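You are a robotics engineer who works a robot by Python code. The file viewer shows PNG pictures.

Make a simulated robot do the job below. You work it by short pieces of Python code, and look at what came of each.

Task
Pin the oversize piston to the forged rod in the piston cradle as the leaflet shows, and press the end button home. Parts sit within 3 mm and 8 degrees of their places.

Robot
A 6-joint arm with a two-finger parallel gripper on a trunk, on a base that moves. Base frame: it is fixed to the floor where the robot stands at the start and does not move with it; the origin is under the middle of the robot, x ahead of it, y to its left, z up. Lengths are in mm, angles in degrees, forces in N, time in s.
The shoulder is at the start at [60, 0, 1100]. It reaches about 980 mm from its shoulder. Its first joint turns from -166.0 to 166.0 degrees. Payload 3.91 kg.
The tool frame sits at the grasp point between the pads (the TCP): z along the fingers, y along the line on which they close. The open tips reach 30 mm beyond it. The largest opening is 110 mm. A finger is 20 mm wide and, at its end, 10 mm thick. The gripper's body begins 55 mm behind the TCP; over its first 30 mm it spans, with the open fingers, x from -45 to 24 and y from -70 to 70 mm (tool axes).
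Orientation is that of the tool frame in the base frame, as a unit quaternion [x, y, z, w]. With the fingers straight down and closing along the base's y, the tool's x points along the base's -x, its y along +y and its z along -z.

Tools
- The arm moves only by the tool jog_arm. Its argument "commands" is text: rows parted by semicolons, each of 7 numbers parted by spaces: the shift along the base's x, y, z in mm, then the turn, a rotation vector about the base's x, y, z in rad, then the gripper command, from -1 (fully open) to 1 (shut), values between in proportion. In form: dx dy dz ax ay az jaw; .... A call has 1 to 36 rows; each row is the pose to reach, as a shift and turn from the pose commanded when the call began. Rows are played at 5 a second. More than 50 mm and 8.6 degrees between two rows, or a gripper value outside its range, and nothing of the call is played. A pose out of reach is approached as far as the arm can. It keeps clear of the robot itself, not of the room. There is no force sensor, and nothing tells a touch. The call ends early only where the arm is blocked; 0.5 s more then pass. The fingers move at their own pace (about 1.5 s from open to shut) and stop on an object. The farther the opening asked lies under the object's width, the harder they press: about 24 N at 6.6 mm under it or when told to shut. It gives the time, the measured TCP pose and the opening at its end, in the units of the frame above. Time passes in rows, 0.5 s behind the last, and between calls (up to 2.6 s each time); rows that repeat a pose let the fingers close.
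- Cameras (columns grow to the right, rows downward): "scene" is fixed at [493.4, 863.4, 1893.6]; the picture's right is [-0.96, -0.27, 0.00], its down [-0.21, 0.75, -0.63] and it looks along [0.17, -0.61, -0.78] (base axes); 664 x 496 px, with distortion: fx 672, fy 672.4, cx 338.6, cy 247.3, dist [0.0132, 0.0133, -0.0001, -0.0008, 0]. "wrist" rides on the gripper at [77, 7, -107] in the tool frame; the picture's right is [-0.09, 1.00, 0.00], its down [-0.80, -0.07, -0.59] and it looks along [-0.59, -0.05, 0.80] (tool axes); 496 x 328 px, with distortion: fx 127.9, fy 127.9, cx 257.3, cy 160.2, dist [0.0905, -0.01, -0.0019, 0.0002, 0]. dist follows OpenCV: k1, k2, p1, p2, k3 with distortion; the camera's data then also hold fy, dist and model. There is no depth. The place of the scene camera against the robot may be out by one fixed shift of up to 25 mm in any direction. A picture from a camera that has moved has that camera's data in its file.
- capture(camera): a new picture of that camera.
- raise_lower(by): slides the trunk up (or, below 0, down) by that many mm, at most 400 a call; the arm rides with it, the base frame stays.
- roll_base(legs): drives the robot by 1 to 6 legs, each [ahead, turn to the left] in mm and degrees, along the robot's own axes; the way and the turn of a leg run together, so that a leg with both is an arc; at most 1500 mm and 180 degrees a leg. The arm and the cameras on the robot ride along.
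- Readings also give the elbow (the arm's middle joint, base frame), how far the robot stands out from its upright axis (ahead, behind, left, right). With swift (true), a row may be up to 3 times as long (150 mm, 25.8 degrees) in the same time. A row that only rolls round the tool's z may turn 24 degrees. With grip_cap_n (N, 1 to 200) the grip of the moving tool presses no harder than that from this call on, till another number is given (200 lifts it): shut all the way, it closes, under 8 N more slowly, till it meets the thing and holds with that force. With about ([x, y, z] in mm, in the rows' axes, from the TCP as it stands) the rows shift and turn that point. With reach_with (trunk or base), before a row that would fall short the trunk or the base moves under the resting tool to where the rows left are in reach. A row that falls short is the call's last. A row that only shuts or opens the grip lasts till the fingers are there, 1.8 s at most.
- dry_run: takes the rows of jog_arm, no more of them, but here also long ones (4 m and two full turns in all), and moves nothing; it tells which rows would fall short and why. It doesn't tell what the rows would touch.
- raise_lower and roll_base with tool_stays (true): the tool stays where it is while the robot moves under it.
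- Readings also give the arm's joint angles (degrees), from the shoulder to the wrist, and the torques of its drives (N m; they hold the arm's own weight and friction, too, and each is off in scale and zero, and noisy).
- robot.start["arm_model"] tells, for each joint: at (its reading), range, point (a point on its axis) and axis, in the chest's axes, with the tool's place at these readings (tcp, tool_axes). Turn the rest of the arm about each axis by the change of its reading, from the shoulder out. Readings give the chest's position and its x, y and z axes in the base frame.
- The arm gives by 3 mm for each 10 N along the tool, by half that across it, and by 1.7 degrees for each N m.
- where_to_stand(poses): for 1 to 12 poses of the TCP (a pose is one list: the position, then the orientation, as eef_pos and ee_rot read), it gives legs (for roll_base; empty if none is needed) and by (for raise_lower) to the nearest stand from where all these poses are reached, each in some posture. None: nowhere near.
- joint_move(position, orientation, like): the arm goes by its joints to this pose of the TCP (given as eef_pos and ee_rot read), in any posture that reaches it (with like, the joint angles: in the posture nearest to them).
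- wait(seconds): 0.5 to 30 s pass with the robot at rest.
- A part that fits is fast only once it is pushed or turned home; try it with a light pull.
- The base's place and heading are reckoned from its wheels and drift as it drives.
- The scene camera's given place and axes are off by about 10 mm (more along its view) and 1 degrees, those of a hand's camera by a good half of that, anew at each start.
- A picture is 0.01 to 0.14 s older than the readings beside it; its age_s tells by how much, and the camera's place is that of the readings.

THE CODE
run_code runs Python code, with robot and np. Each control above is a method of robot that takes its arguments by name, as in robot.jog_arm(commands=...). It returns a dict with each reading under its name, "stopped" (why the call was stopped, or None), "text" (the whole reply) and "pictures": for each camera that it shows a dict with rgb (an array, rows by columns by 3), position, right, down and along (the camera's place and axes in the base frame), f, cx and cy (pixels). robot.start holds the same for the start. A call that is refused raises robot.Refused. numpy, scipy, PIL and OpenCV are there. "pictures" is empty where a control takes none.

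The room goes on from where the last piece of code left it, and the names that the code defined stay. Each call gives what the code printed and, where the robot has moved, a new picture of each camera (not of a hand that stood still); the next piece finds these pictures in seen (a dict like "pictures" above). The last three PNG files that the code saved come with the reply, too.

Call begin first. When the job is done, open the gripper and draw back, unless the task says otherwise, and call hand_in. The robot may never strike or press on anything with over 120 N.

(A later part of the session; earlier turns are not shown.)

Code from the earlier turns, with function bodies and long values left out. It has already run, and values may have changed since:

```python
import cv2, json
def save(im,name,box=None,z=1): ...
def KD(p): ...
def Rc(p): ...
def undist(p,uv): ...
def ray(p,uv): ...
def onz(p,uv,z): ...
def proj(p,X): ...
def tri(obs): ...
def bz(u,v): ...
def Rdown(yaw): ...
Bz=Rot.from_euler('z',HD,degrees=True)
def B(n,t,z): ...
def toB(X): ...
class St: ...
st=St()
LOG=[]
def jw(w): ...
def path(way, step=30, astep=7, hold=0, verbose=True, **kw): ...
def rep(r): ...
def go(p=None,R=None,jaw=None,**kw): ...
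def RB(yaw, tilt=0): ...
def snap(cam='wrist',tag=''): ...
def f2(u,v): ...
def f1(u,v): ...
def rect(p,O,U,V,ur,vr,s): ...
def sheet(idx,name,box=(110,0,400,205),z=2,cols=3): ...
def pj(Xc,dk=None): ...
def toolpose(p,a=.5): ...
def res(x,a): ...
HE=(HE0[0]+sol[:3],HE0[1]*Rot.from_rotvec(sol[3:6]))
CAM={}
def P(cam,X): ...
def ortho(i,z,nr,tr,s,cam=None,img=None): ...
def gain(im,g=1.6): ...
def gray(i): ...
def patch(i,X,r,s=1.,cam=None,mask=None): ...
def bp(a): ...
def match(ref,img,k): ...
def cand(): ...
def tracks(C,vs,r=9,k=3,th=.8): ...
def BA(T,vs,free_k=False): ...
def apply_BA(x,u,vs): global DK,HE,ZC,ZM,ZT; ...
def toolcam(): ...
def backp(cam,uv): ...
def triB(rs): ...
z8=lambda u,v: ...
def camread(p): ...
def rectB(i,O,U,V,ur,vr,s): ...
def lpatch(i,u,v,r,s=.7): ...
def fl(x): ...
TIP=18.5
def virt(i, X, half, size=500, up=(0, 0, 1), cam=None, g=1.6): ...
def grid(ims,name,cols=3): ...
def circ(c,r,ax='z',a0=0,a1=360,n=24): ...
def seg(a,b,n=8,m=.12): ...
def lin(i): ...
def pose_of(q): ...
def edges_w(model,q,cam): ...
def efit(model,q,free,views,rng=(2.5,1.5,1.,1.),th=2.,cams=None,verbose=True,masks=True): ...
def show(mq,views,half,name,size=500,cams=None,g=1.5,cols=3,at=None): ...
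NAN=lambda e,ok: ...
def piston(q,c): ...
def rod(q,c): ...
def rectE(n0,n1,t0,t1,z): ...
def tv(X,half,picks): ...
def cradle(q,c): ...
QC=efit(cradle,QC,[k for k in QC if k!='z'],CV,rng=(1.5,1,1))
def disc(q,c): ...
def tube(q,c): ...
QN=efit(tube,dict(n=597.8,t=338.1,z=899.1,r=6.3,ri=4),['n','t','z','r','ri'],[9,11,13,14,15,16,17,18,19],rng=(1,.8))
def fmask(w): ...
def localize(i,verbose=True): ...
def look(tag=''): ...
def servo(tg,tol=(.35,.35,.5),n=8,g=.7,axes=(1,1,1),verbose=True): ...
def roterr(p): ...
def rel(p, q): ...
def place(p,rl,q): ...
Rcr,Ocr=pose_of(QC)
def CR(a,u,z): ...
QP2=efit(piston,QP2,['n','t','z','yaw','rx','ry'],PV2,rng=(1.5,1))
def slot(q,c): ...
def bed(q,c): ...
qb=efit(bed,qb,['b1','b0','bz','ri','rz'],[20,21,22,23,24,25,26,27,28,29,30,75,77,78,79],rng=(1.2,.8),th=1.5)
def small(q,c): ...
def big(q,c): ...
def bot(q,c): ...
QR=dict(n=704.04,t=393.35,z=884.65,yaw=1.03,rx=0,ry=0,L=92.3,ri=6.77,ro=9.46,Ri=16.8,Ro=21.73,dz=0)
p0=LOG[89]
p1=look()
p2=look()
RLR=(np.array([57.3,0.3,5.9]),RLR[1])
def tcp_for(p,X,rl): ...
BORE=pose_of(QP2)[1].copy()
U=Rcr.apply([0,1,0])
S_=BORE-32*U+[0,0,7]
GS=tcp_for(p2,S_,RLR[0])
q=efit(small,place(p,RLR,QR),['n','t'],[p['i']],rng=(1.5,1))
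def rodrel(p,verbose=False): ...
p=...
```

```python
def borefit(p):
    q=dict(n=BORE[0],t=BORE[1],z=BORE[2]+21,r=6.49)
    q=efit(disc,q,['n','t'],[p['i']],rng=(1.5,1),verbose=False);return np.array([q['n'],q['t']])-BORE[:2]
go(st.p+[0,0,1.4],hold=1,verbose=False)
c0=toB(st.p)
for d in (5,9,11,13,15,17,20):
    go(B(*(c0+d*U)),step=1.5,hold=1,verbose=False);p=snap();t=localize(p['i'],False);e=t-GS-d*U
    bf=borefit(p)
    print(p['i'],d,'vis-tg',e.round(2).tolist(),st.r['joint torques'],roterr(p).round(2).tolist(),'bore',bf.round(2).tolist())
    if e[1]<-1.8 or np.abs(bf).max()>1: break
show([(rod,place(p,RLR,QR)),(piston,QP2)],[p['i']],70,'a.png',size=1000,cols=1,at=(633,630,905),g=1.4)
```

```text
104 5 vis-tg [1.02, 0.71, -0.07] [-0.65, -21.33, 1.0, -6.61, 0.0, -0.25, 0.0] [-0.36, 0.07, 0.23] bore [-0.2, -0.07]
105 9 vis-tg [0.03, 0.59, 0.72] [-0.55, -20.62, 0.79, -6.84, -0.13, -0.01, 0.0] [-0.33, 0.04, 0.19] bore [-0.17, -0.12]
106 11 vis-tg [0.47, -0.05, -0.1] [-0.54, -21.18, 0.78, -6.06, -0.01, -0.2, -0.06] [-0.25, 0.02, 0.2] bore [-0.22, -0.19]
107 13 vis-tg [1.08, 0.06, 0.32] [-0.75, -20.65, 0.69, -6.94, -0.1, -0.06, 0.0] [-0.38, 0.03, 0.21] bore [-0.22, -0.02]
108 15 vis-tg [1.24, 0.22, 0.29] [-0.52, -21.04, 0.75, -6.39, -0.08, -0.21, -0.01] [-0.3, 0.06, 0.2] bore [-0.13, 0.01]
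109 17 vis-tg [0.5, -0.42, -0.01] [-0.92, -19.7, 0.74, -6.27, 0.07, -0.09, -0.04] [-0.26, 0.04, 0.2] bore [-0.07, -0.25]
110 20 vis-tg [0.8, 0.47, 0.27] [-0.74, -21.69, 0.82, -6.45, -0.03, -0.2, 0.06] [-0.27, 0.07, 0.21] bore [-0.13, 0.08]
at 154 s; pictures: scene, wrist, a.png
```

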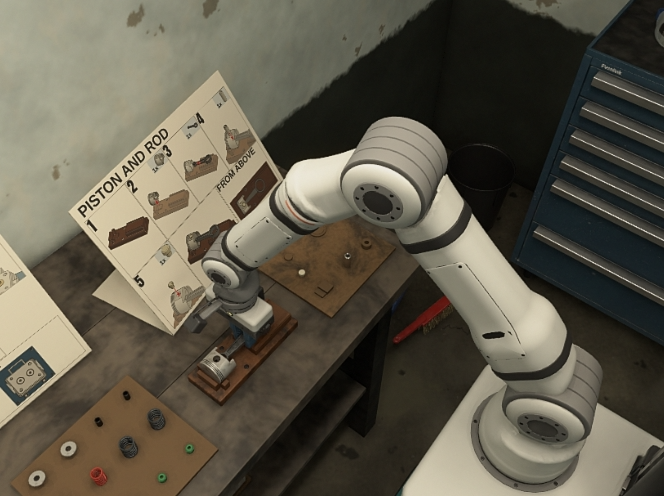

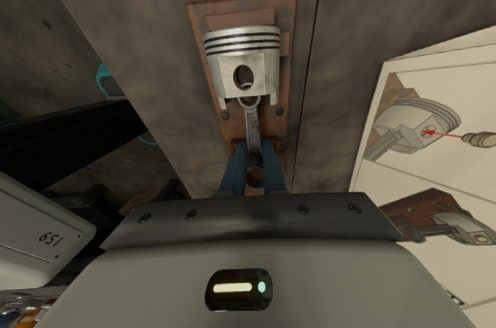

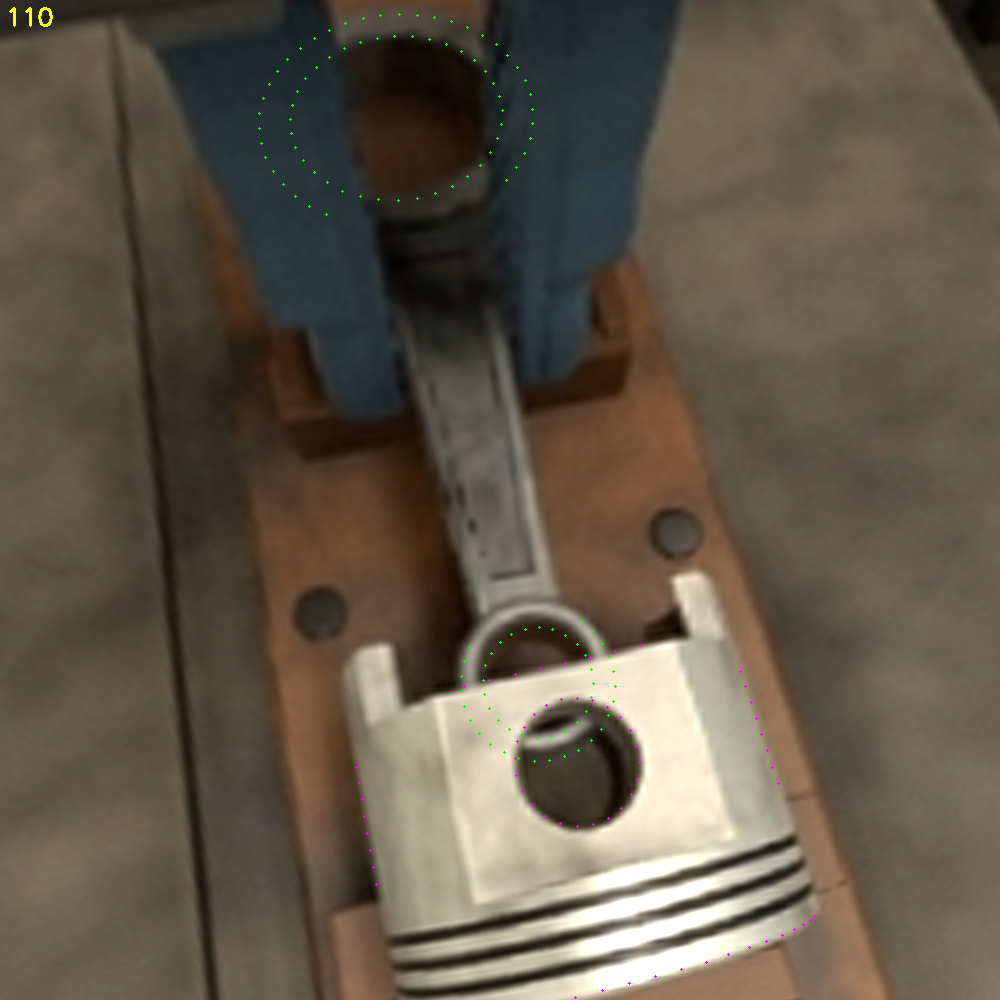

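```python
def toolortho(i,z,xr,yr,s=8):
    xs=np.arange(xr[1],xr[0],-1/s);ys=np.arange(yr[0],yr[1],1/s);yy,xx=np.meshgrid(ys,xs)
    m=P(toolcam(),np.stack([xx,yy,np.full_like(xx,z)],-1)).astype(np.float32);return cv2.remap(LOG[i]['rgb'],m[...,0],m[...,1],cv2.INTER_CUBIC)
ims=[]
for i in (89,91,95,103,105,107,109,110):
    im=gain(toolortho(i,5.9,(-62,72),(-14,14),7),1.8).copy()
    for x in (57.3,57.3-6.77,57.3+6.77,-35-16.8,-35-21.7): 
        y=int((72-x)*7);cv2.line(im,(0,y),(40,y),(0,255,0),1);cv2.line(im,(156,y),(196,y),(0,255,0),1)
    cv2.line(im,(100,0),(100,30),(0,255,0),1)
    cv2.putText(im,str(i),(5,25),0,.7,(255,255,0),2);ims.append(im)
grid(ims,'a.png',8)
def shankshift(i,ref=91):
    a=toolortho(ref,8,(14,47),(-5,5),4).mean(2).astype(np.float32);b=toolortho(i,8,(10,51),(-9,9),4).mean(2).astype(np.float32)
    hp=lambda a:a-cv2.GaussianBlur(a,(0,0),8)
    c=cv2.matchTemplate(hp(b),hp(b)[0:1,0:1]*0+0 if False else hp(toolortho(ref,8,(10,51),(-9,9),4).mean(2).astype(np.float32))[16:-16,16:-16],cv2.TM_CCOEFF_NORMED)
    c=cv2.resize(c,None,fx=8,fy=8,interpolation=cv2.INTER_CUBIC);y,x=np.unravel_index(c.argmax(),c.shape)
    return round(-((y+.5)/8-.5-16)/4,2),round(((x+.5)/8-.5-16)/4,2),round(float(c.max()),2)
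for i in [89,90,91,95]+list(range(101,111)): print(i,shankshift(i))
```

```text
89 (np.float64(0.61), np.float64(0.17), 0.92)
90 (np.float64(-0.02), np.float64(-0.02), 0.99)
91 (np.float64(-0.02), np.float64(-0.02), 1.0)
95 (np.float64(-0.02), np.float64(0.05), 0.97)
101 (np.float64(0.05), np.float64(0.08), 0.94)
102 (np.float64(0.02), np.float64(0.05), 0.98)
103 (np.float64(0.05), np.float64(0.08), 0.98)
104 (np.float64(0.08), np.float64(0.11), 0.94)
105 (np.float64(0.05), np.float64(0.11), 0.95)
106 (np.float64(0.02), np.float64(0.05), 0.98)
107 (np.float64(0.08), np.float64(0.11), 0.95)
108 (np.float64(-0.02), np.float64(0.05), 0.98)
109 (np.float64(-0.02), np.float64(0.05), 0.98)
110 (np.float64(-0.02), np.float64(0.05), 0.98)
at 154 s; pictures: a.png
```

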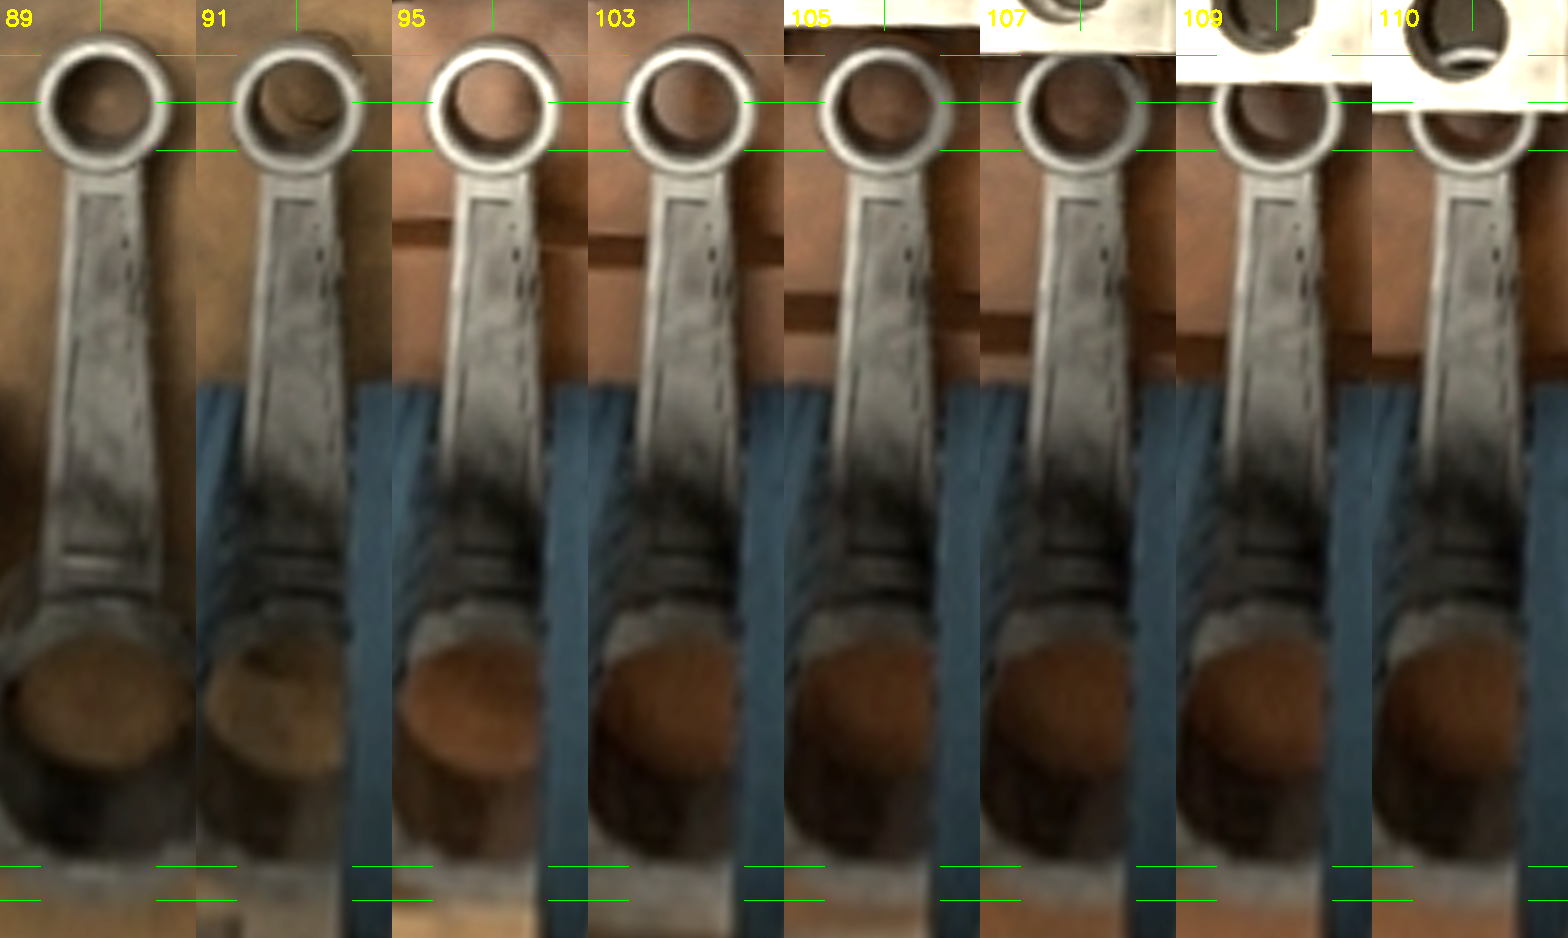

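```python
RLR=(np.array([56.5,0.33,5.9]),RLR[1])
TG=BORE+[-.1,-.05,7]
def eye(p): return p['tcp']+p['R'].apply(RLR[0])
def servo_pt(fn,tg,tol=(.25,.25,9),n=10,g=.5,axes=(1,1,0),mx=2):
    for k in range(n+1):
        p=snap();localize(p['i'],False);e0=np.array(tg)-fn(p);e=e0*axes
        print('  ',p['i'],'err',e0.round(2).tolist(),'cmd',toB(st.p))
        if (np.abs(e)<tol).all() or k==n: break
        go(st.p+B(*np.clip(e*g,-mx,mx)),hold=1,verbose=False)
    return p
go(st.p+B(*(10*U+[-.5,0,0])),step=1.5,hold=1,verbose=False)
p=servo_pt(eye,TG);print(borefit(p),shankshift(p['i']))
show([(rod,place(p,RLR,QR)),(piston,QP2)],[p['i']],25,'a.png',size=800,cols=1,at=BORE+[0,0,14],g=1.5)
```

```text
111 err [-1.01, 3.04, 0.21] cmd [632.7 609.3 916.6]
   112 err [-0.01, 1.38, 0.23] cmd [632.2 610.8 916.6]
   113 err [0.31, 0.87, 0.21] cmd [632.2 611.5 916.6]
   114 err [0.43, 0.74, 0.24] cmd [632.4 612.  916.6]
   115 err [0.79, 0.09, 0.26] cmd [632.6 612.3 916.6]
   116 err [0.29, -0.07, 0.26] cmd [633.  612.4 916.6]
   117 err [0.24, -0.33, 0.2] cmd [633.1 612.3 916.6]
   118 err [-0.11, -0.15, 0.13] cmd [633.3 612.2 916.6]
[-0.1 -0.6] (np.float64(-2.64), np.float64(-0.17), 0.52)
at 160 s; pictures: scene, wrist, a.png
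```

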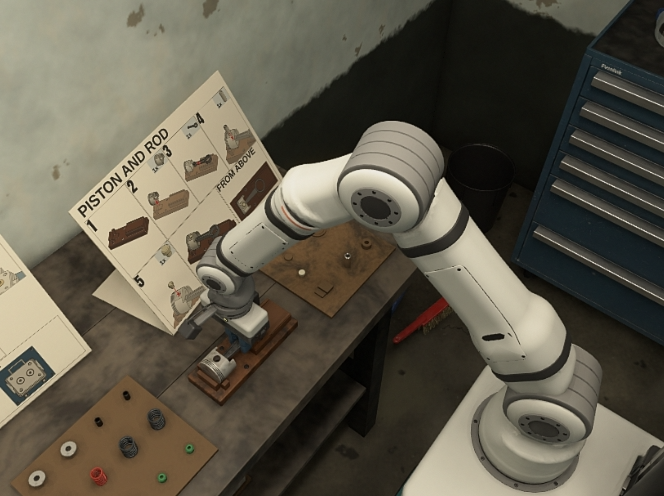

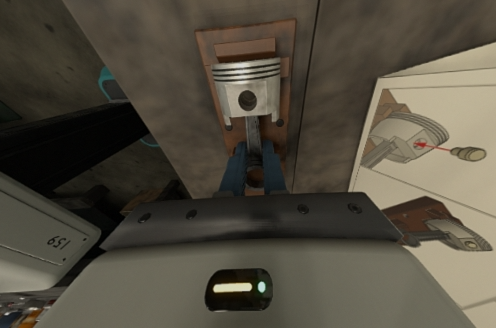

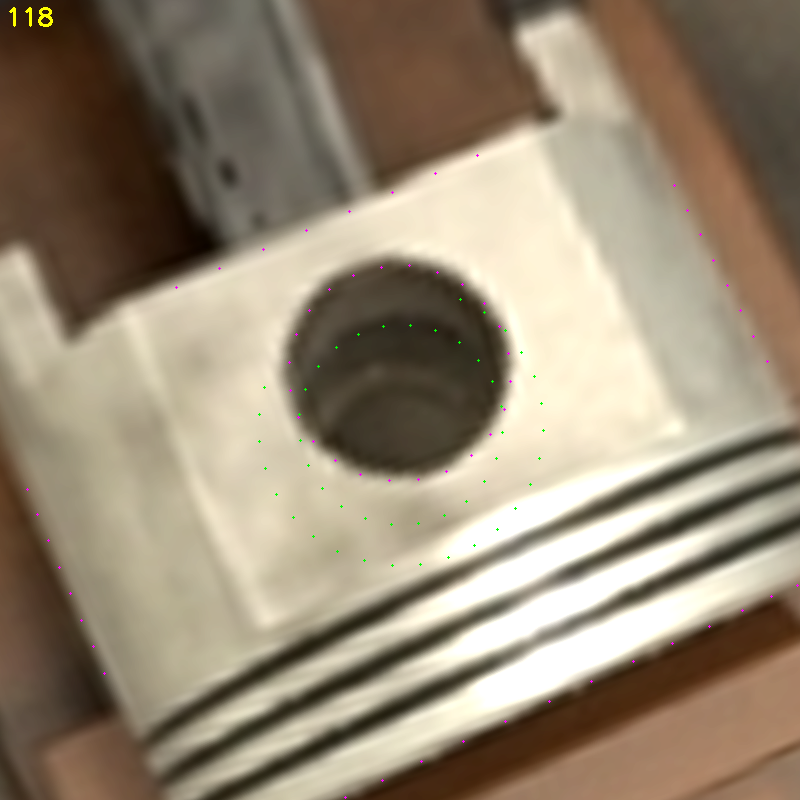

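```python
def shankshift(i,ref=91,x1=40):
    hp=lambda a:a-cv2.GaussianBlur(a,(0,0),6)
    f=lambda k:hp(toolortho(k,8,(8,x1),(-9,9),4).mean(2).astype(np.float32))
    c=cv2.matchTemplate(f(i),f(ref)[12:-12,12:-12],cv2.TM_CCOEFF_NORMED)
    c=cv2.resize(c,None,fx=8,fy=8,interpolation=cv2.INTER_CUBIC);y,x=np.unravel_index(c.argmax(),c.shape)
    return round(float(-((y+.5)/8-.5-12)/4),2),round(float(((x+.5)/8-.5-12)/4),2),round(float(c.max()),2)
for i in [108,110]+list(range(111,119)):
    print(i,shankshift(i),borefit(LOG[i]).round(2).tolist(),LOG[i]['tcp'].round(2).tolist(),roterr(LOG[i]).round(2).tolist())
for v in ([109,110],[116,117,118]):
    efit(piston,QP2,['n','t','yaw'],v,rng=(1.5,1));efit(piston,QP2,['n','t','z','yaw','rx'],v,rng=(1.5,1))
    efit(cradle,QC,['n','t'],v,rng=(1,1))
show([(piston,QP2),(cradle,QC)],[110,113,118],40,'a.png',size=600,cols=3,at=BORE+[0,0,14],g=1.2)
```

```text
108 (0.11, 0.05, 0.98) [-0.13, 0.01] [634.21, 594.32, 917.55] [-0.3, 0.06, 0.2]
110 (0.11, 0.08, 0.98) [-0.13, 0.08] [633.88, 599.57, 917.54] [-0.27, 0.07, 0.21]
111 (0.11, 0.08, 0.97) [-0.2, -0.26] [634.19, 608.82, 917.22] [-0.37, -0.02, 0.2]
112 (0.11, 0.08, 0.97) [-0.13, -0.3] [633.23, 610.48, 917.16] [-0.33, 0.05, 0.22]
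113 (0.14, 0.11, 0.97) [-0.14, -0.36] [632.9, 610.98, 917.1] [-0.25, 0.02, 0.22]
114 (0.11, 0.08, 0.97) [-0.27, -0.28] [632.79, 611.11, 917.13] [-0.31, -0.02, 0.23]
115 (0.11, 0.08, 0.97) [-0.2, -0.23] [632.44, 611.77, 917.18] [-0.39, -0.0, 0.25]
116 (0.11, 0.08, 0.97) [-0.07, -0.37] [632.86, 611.93, 917.16] [-0.36, 0.13, 0.15]
117 (0.11, 0.08, 0.97) [-0.29, -0.32] [632.94, 612.19, 917.17] [-0.32, -0.0, 0.2]
118 (0.11, 0.08, 0.97) [-0.09, -0.62] [633.29, 611.98, 917.07] [-0.13, 0.06, 0.19]
n=634.42(0.04) t=668.44(0.03) yaw=0.48(0.16) | n 138 med 0.17
n=634.39(0.05) t=668.24(0.10) z=903.99(0.19) yaw=0.89(0.19) rx=0.09(0.32) | n 144 med 0.19
n=633.58(0.05) t=632.69(0.04) | n 194 med 0.20
n=634.38(0.04) t=668.25(0.03) yaw=0.74(0.15) | n 219 med 0.20
n=634.41(0.04) t=667.91(0.11) z=904.58(0.17) yaw=0.77(0.13) rx=-0.52(0.33) | n 221 med 0.20
n=633.60(0.04) t=632.66(0.04) | n 302 med 0.23
at 160 s; pictures: a.png
```

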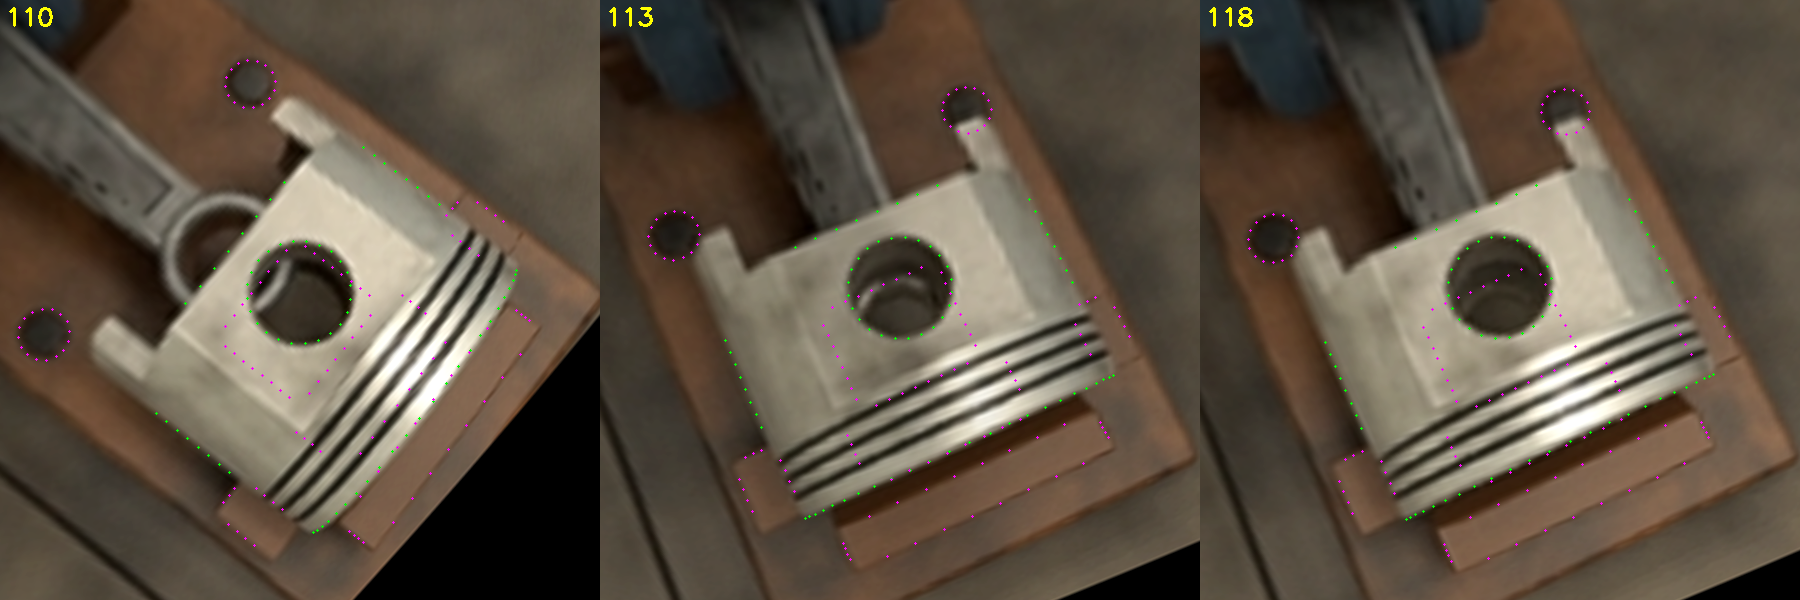

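```python
go(jaw=jw(24),hold=3);look()
go(st.p+[0,0,6],step=2,hold=0,verbose=False);go(st.p+[0,0,36],step=8,hold=1,verbose=False);look()
BV=[]
for dn,dt in [(0,0),(9,0),(-9,0),(0,9),(0,-9)]:
    tg=np.array([BORE[0]+dn,BORE[1]+dt,0])-(Bz.inv()*st.R).apply(HE[0]);tg[2]=926
    go(B(tg[0],tg[1],945) if not BV else None,jaw=jw(80),hold=0,verbose=False)
    go(B(tg[0],tg[1],938),step=10,hold=2,verbose=False);BV.append(look()['i'])
ims=[]
for i in BV:
    ims.append(gain(ortho(i,BORE[2]+7,(BORE[0]-12,BORE[0]+12),(BORE[1]-12,BORE[1]+12),20),2.5).copy())
    cv2.circle(ims[-1],(240,240),130,(0,255,0),1);cv2.putText(ims[-1],str(i),(5,25),0,.7,(255,0,0),2)
ims=[cv2.resize(a,(480,480)) for a in ims];grid(ims,'a.png',3)
```

```text
t 160.7 B [632.4 612.2 917.8] errB [-0.8  0.   1.2] rot err [-0.  -0.4  0.3] w 24.0 q [-14.2, 34.5, 0.0, 111.4, -0.1, 33.6, 105.0] tau [-0.41, -19.8, 0.86, -5.28, -0.04, 0.22, 0.0]
view 119 tcp [633.44, 612.12, 917.29] vis-read [1.0, -0.07, -0.51] rot vs cmd [-0.02, -0.41, 0.19] n 109 w 24.0
view 120 tcp [632.99, 612.09, 958.11] vis-read [0.16, -1.0, 0.41] rot vs cmd [0.12, -0.37, 0.18] n 125 w 24.4
view 121 tcp [626.02, 593.29, 938.68] vis-read [1.01, 0.16, -0.52] rot vs cmd [-0.21, -0.1, 0.19] n 97 w 79.5
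view 122 tcp [633.7, 592.54, 939.35] vis-read [0.77, 0.15, 0.95] rot vs cmd [-0.09, -0.09, 0.17] n 94 w 79.5
view 123 tcp [614.76, 592.48, 938.41] vis-read [0.46, 1.09, -0.49] rot vs cmd [-0.14, -0.17, 0.2] n 100 w 79.5
view 124 tcp [624.32, 601.48, 939.01] vis-read [0.42, 0.61, 0.51] rot vs cmd [-0.17, -0.02, 0.18] n 89 w 79.5
view 125 tcp [623.89, 583.98, 939.09] vis-read [0.38, 0.14, 0.69] rot vs cmd [-0.08, -0.1, 0.18] n 100 w 79.5
at 170 s; pictures: scene, wrist, a.png
```

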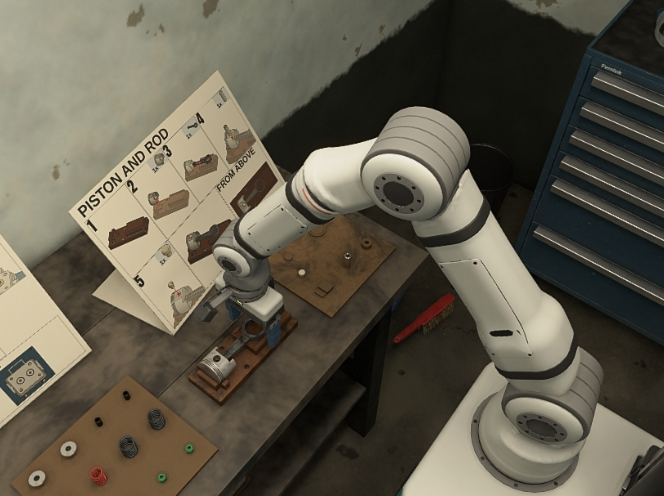

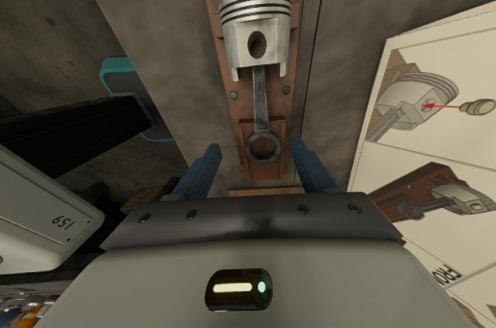

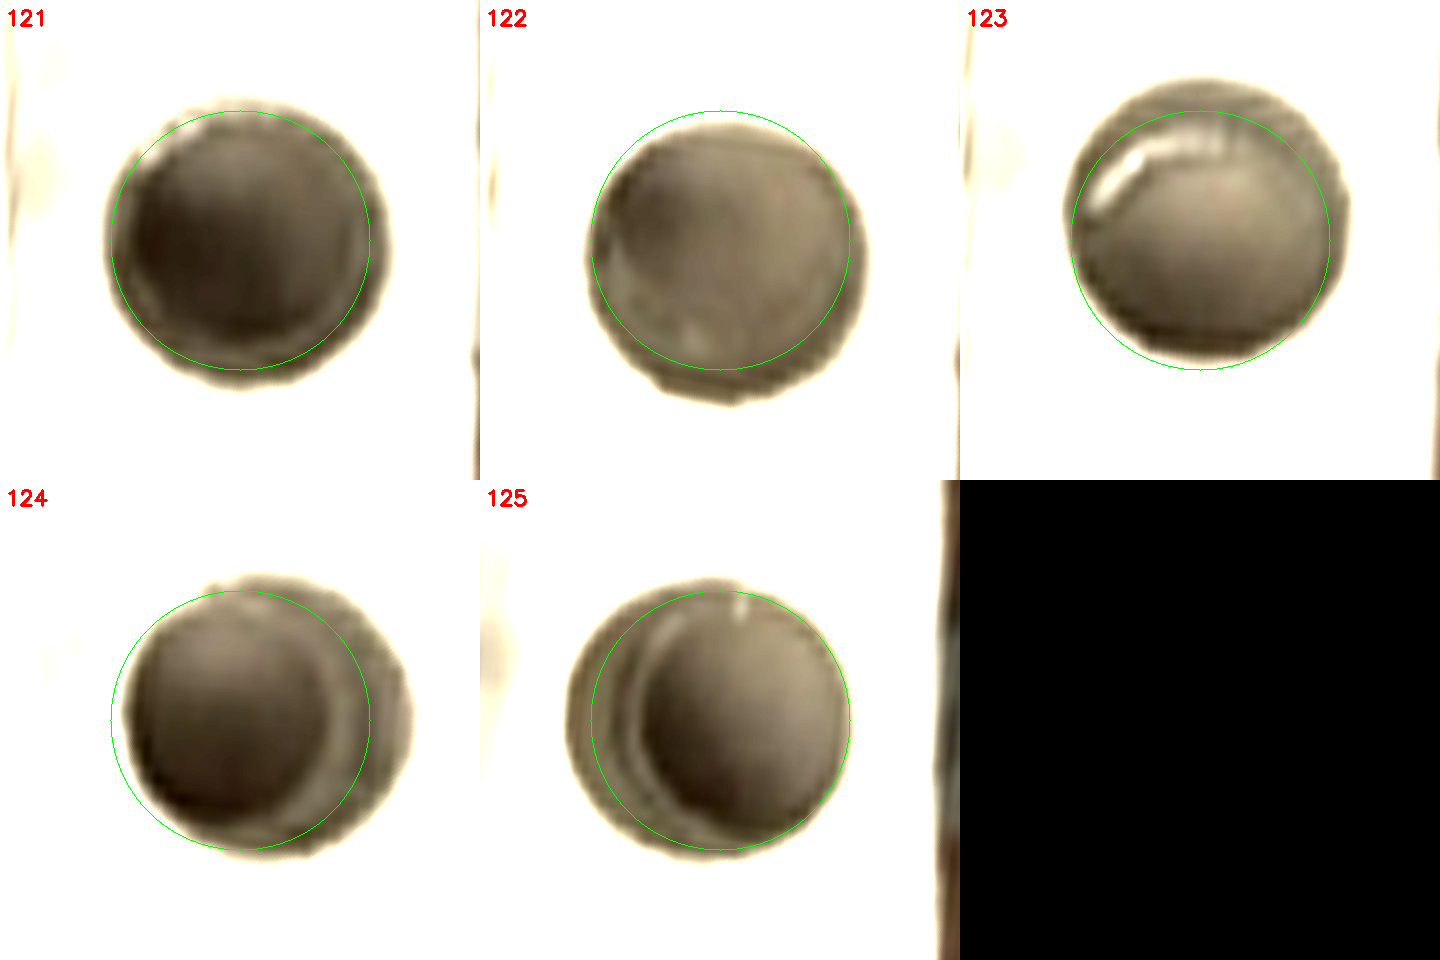

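```python
QP3=efit(piston,QP2,['n','t','yaw'],BV+[120],rng=(1.5,1))
qd=efit(disc,dict(n=BORE[0],t=BORE[1],z=BORE[2]+21,r=6.49),['n','t','r'],BV+[74,75,76,77],rng=(1.5,1))
qg=efit(big,dict(n=BORE[0]-1.85,t=BORE[1]-92.3,z=911.1,yaw=1.1,Ri=16.8,Ro=21.73),['n','t'],BV+[120],rng=(1.5,1))
GN=np.array([QN['n'],QN['t'],QN['z']-9+TIP])-(Bz.inv()*st.R).apply([3,.3,0]);print(GN)
path([(B(624,584,965),None,None),(B(GN[0],GN[1],965),None,jw(34))],step=25,hold=1);NV=[look()['i']]
go(B(*(GN+[0,0,16])),step=8,hold=1,verbose=False);p=servo(GN+[0,0,16],tol=(1,1,1));NV.append(p['i'])
go(st.p+[0,0,-16],step=3,hold=1,verbose=False);p=servo(GN,tol=(.3,.5,.5),g=.6);print(roterr(p).round(2).tolist());NV.append(p['i'])
def pinm(q,c):
    d=np.hypot(c[0],c[1]);ph=np.arctan2(c[1],c[0]);al=np.arccos(q['r']/d);r=q['r']
    E=[circ((0,0,0),q['ri'])]
    for s_ in(-1,1): x,y=r*np.cos(ph+s_*al),r*np.sin(ph+s_*al);E.append(seg((x,y,-3),(x,y,-q['L']+1),12))
    E.append(circ((0,0,-q['L']+.7),r,a0=np.degrees(ph)-60,a1=np.degrees(ph)+60,n=12));E.append(circ((0,0,-.3),r,a0=np.degrees(ph)+110,a1=np.degrees(ph)+250,n=12))
    return E
QN.update(L=32.5,r=6.1,rx=0,ry=0,yaw=0)
show([(pinm,QN)],NV,30,'a.png',size=600,at=(598,338,886),g=2)
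```

```text
n=634.54(0.02) t=668.28(0.02) yaw=1.07(0.12) | n 408 med 0.15
n=634.52(0.03) t=668.07(0.03) r=6.54(0.02) | n 218 med 0.10
n=632.67(0.05) t=576.73(0.06) | n 391 med 0.20
[597.7 335.3 909.1]
t 172.8 B [597.9 335.4 964.6] errB [ 0.2  0.1 -0.4] rot err [-0.1 -0.2  0.3] w 34.7 q [19.0, 27.2, 0.0, 114.9, 0.1, 37.7, 71.5] tau [-0.62, -19.04, 0.9, -6.67, -0.14, -0.22, 0.05]
view 126 tcp [597.94, 335.92, 964.57] vis-read [0.04, 0.55, -0.03] rot vs cmd [-0.13, -0.17, 0.18] n 104 w 34.7
   127 err [-0.26, -0.47, 0.21] cmd-tg [0.0, -0.0, -0.0]
   128 err [-0.02, -0.35, -0.17] cmd-tg [0.0, -0.0, -0.0]
[-0.09, -0.19, 0.15]
at 176 s; pictures: scene, wrist, a.png
```

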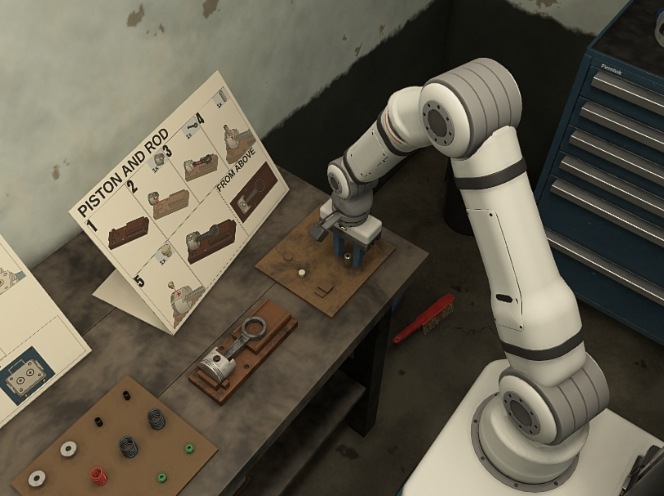

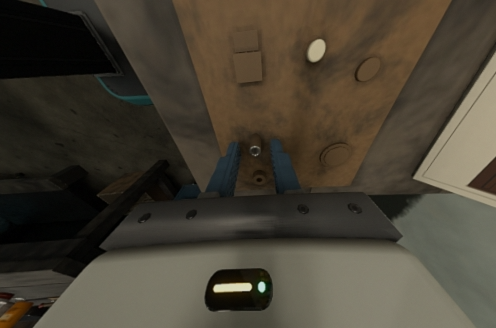

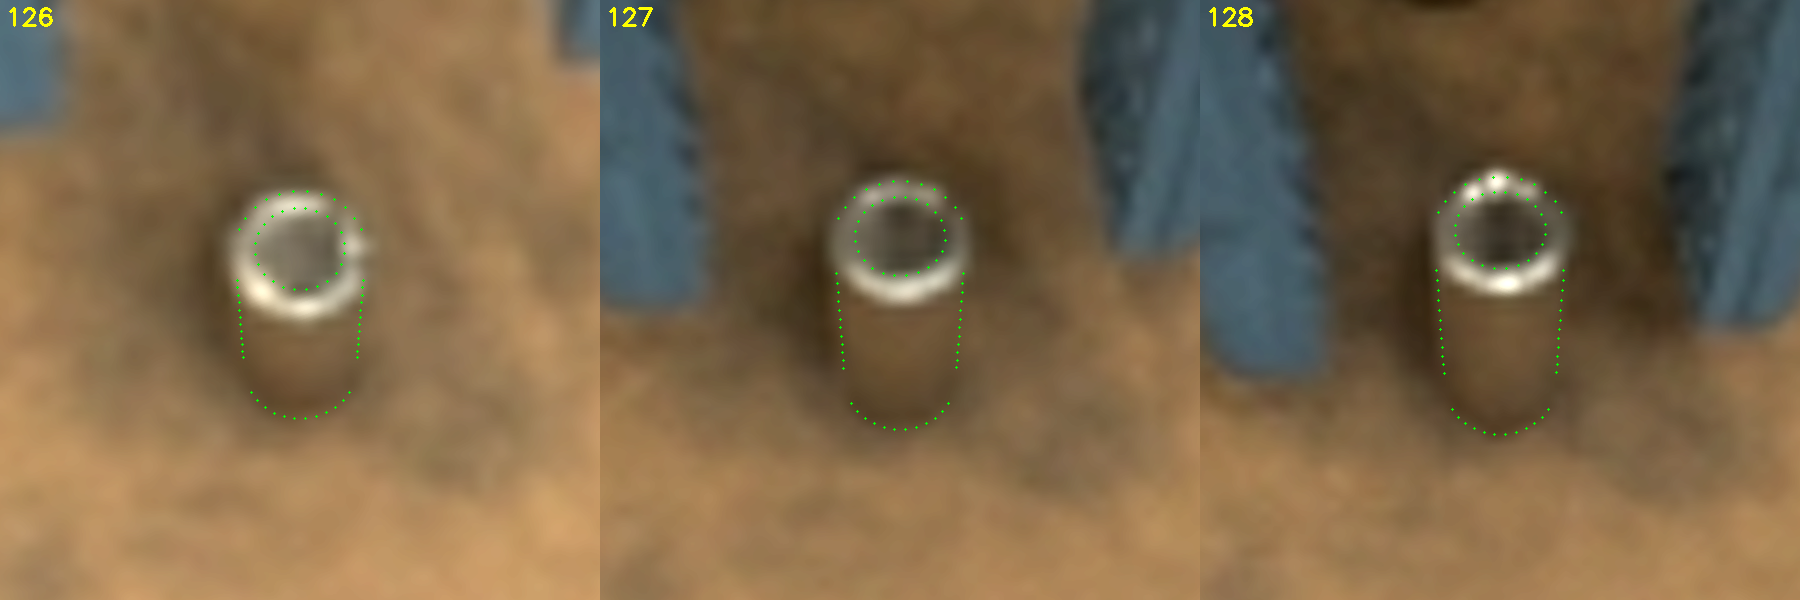

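```python
go(jaw=jw(17),hold=1,verbose=False);pa=look()
go(jaw=1,hold=4,grip_cap_n=20);p1=look()
go(st.p+[0,0,20],step=3,hold=1);p2=look()
RLN=rel(p1,QN);print(RLN[0],np.degrees((RLN[1]).as_euler('zyx')))
ims=[]
for p,q in ((pa,QN),(p1,QN),(p2,place(p2,RLN,QN))):
    im,to,_=virt(p['i'],pose_of(q)[1]-[0,0,13],28,600,g=2)
    for v in to(edges_w(pinm,q,CAM[p['i']])[0]): cv2.circle(im,tuple(np.round(v).astype(int)),1,(0,255,0),-1)
    ims.append(im)
grid(ims,'a.png')
```

```text
view 129 tcp [598.13, 335.65, 909.01] vis-read [0.35, 0.54, -0.29] rot vs cmd [-0.11, -0.16, 0.15] n 78 w 17.4
t 178.2 B [596.8 335.4 910.9] errB [-0.9  0.1  1.8] rot err [-0.1 -0.2  0.2] w 11.9 q [19.0, 33.4, 0.0, 115.7, 0.0, 30.7, 71.7] tau [-0.57, -19.86, 0.71, -5.71, -0.07, -0.2, 0.0]
view 130 tcp [598.3, 335.66, 909.84] vis-read [1.48, 0.29, -1.06] rot vs cmd [-0.11, -0.14, 0.14] n 82 w 11.9
t 180.0 B [597.7 336.4 927.6] errB [ 0.   1.1 -1.5] rot err [-0.1 -0.2  0.2] w 11.9 q [19.0, 31.2, 0.0, 115.5, 0.0, 33.0, 71.6] tau [-0.59, -19.98, 0.77, -6.59, -0.16, -0.01, 0.04]
view 131 tcp [598.17, 335.14, 928.36] vis-read [0.46, -1.23, 0.76] rot vs cmd [-0.1, -0.15, 0.15] n 93 w 11.9
[ 2.6 -0.3 10.2] [ -89.    -0.1 -179.9]
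at 180 s; pictures: scene, wrist, a.png
```

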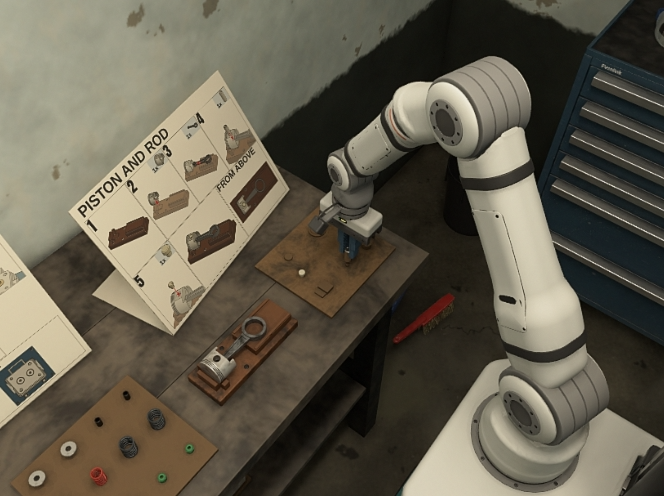

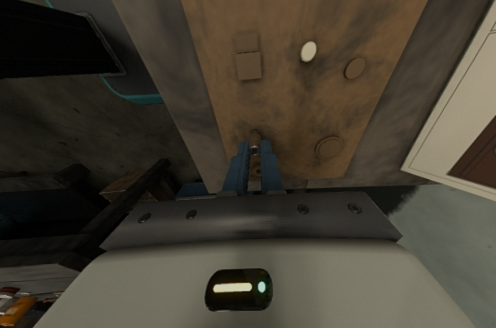

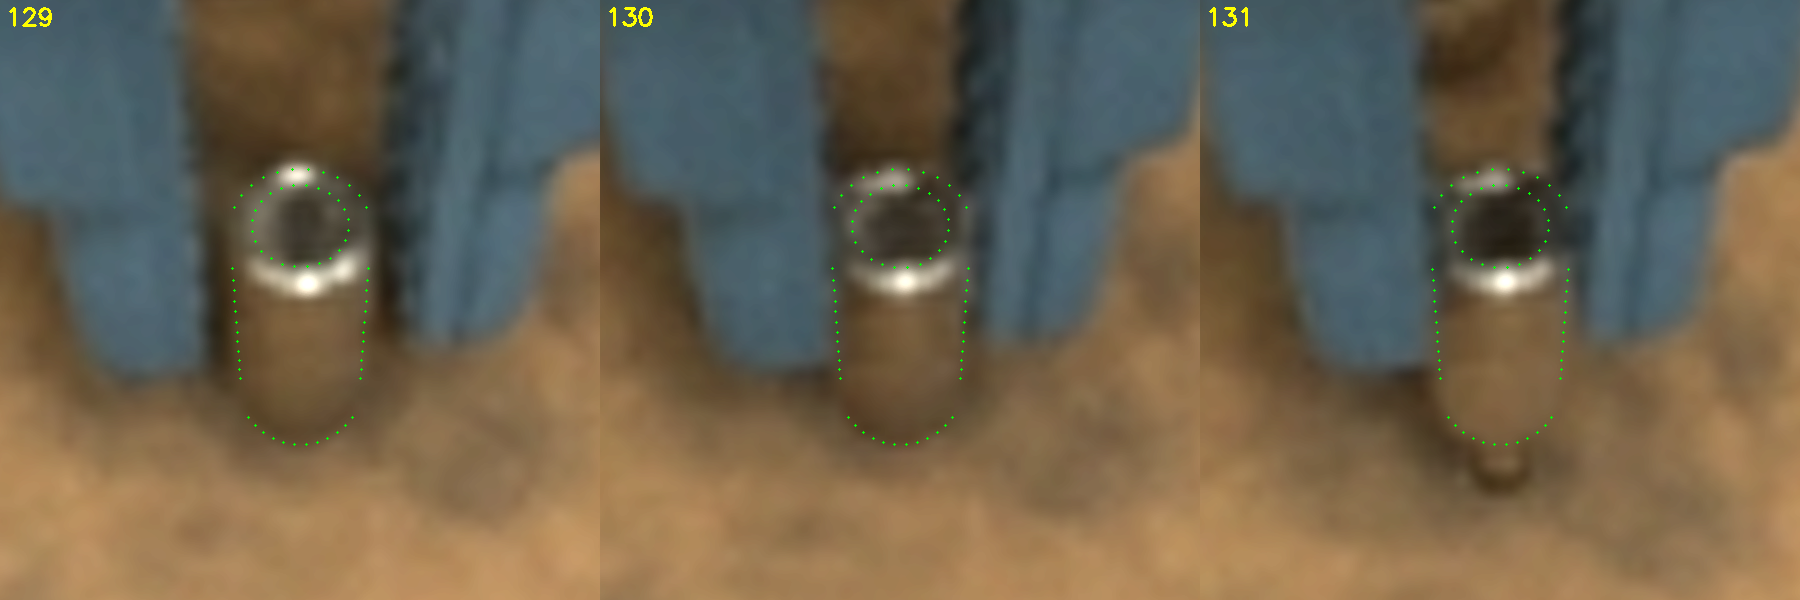

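```python
BORE=np.array([634.5,668.2,904.15]);ZF=BORE[2]+21
TIPV=RLN[0]+RLN[1].apply([0,0,-QN['L']]);print(TIPV)
def pinb(p): return p['tcp']+p['R'].apply(TIPV)
GB=np.r_[BORE[:2],ZF]-p2['R'].apply(TIPV);print(GB)
go(st.p+[0,0,15],step=4,hold=0,verbose=False)
path([(B(597.7,335.3,995),None,None),(B(GB[0],GB[1],995),None,None)],step=22,hold=1);pa=look()
go(B(*(GB+[0,0,5])),step=6,hold=1,verbose=False)
p=servo_pt(pinb,np.r_[BORE[:2],ZF+4],tol=(.4,.4,.8),axes=(1,1,1),g=.6);print(roterr(p).round(2).tolist())
show([(pinm,place(p,RLN,QN)),(piston,QP3)],[p['i']],30,'a.png',size=900,cols=1,at=(634.5,668.2,935),g=1.3)
show([(pinm,place(pa,RLN,QN)),(piston,QP3)],[pa['i']],30,'b.png',size=700,cols=1,at=(634.5,668.2,960),g=1.5)
```

```text
[ 2.7 -0.4 42.7]
[634.7 665.6 967.9]
t 185.5 B [635.7 666.4 996.5] errB [0.9 0.9 1.5] rot err [-0.1 -0.2  0.2] w 11.9 q [-20.0, 28.6, 0.0, 105.9, -0.2, 45.4, 110.7] tau [-0.21, -20.38, 0.79, -7.42, -0.02, -0.2, -0.07]
view 132 tcp [635.55, 665.47, 995.6] vis-read [-0.13, -0.98, -0.9] rot vs cmd [-0.14, -0.18, 0.18] n 79 w 11.9
   133 err [0.14, 0.16, -0.63] cmd [634.7 665.6 972.9]
[-0.16, -0.1, 0.18]
at 187 s; pictures: scene, wrist, a.png, b.png
```

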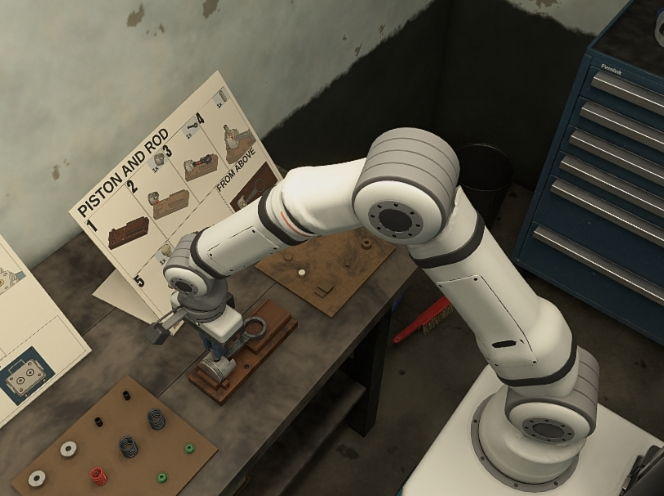

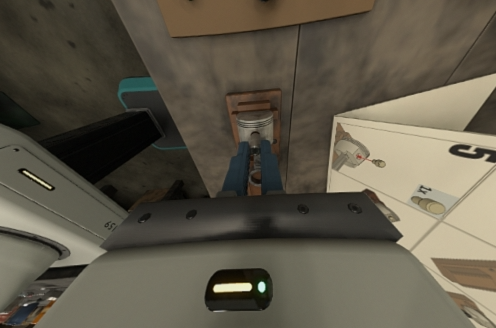

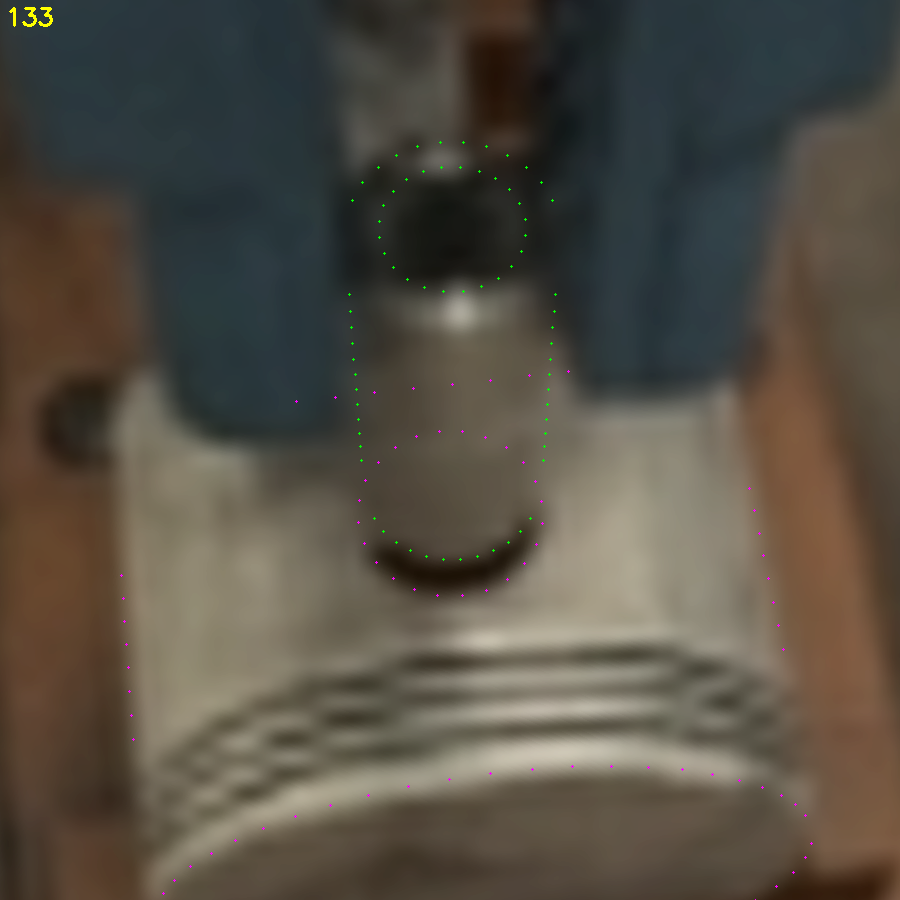

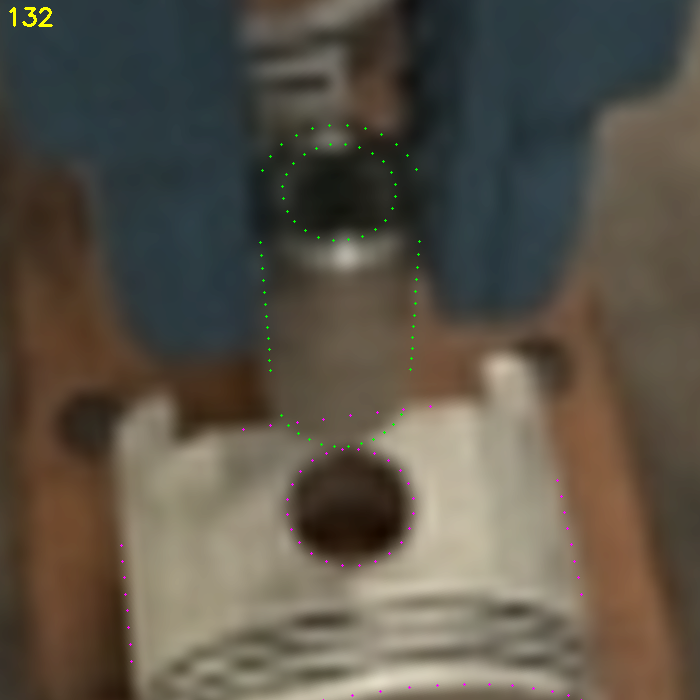

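```python
TIPV=np.array([2.55,-0.15,42.5])
def descend(fn,xy,steps,lag=2.2,g=.5,corr=True):
    p=snap();t=localize(p['i'],False)
    for dz in steps:
        e=(np.array(xy)-fn(p)[:2])*g*corr
        go(st.p+B(*np.clip(e,-.6,.6),-dz),step=1.5,hold=1,verbose=False);p=snap();t=localize(p['i'],False);X=fn(p);c=toB(st.p)
        print(p['i'],'off',(X[:2]-xy).round(2).tolist(),'depth %.2f'%(ZF-X[2]),'vis-cmd',(t-c).round(1).tolist(),st.r['joint torques'][1::2],'w',p['w'])
        if t[2]-c[2]>lag: print('held up');break
    return p
p=descend(pinb,BORE[:2],[1.5,1.2,1,.8,.8,1,1,1.5])
show([(pinm,place(p,RLN,QN)),(piston,QP3)],[p['i']],30,'a.png',size=900,cols=1,at=(634.5,668.2,932),g=1.5)
```

```text
135 off [0.32, -0.19] depth -3.71 vis-cmd [0.1, -0.2, -0.0] [-20.25, -7.2, -0.11] w 11.9
136 off [-0.41, 0.63] depth -3.14 vis-cmd [-0.5, 0.5, 0.6] [-20.06, -7.68, -0.2] w 11.9
137 off [0.02, 0.75] depth -1.64 vis-cmd [-0.2, 1.0, 0.1] [-20.45, -7.24, -0.12] w 11.9
138 off [0.78, -0.25] depth -1.36 vis-cmd [0.6, 0.4, 0.6] [-20.33, -7.42, -0.12] w 11.9
139 off [-0.02, -0.73] depth 0.11 vis-cmd [0.1, -0.3, -0.0] [-20.63, -7.45, -0.04] w 11.9
140 off [1.03, -0.08] depth 0.96 vis-cmd [1.2, 0.0, 0.1] [-19.95, -7.43, -0.22] w 11.9
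141 off [0.57, 0.28] depth 1.78 vis-cmd [1.3, 0.4, 0.3] [-21.03, -7.68, -0.11] w 11.9
142 off [-0.55, 0.43] depth 2.97 vis-cmd [0.4, 0.6, 0.6] [-19.86, -7.18, 0.0] w 11.9
at 191 s; pictures: scene, wrist, a.png
```

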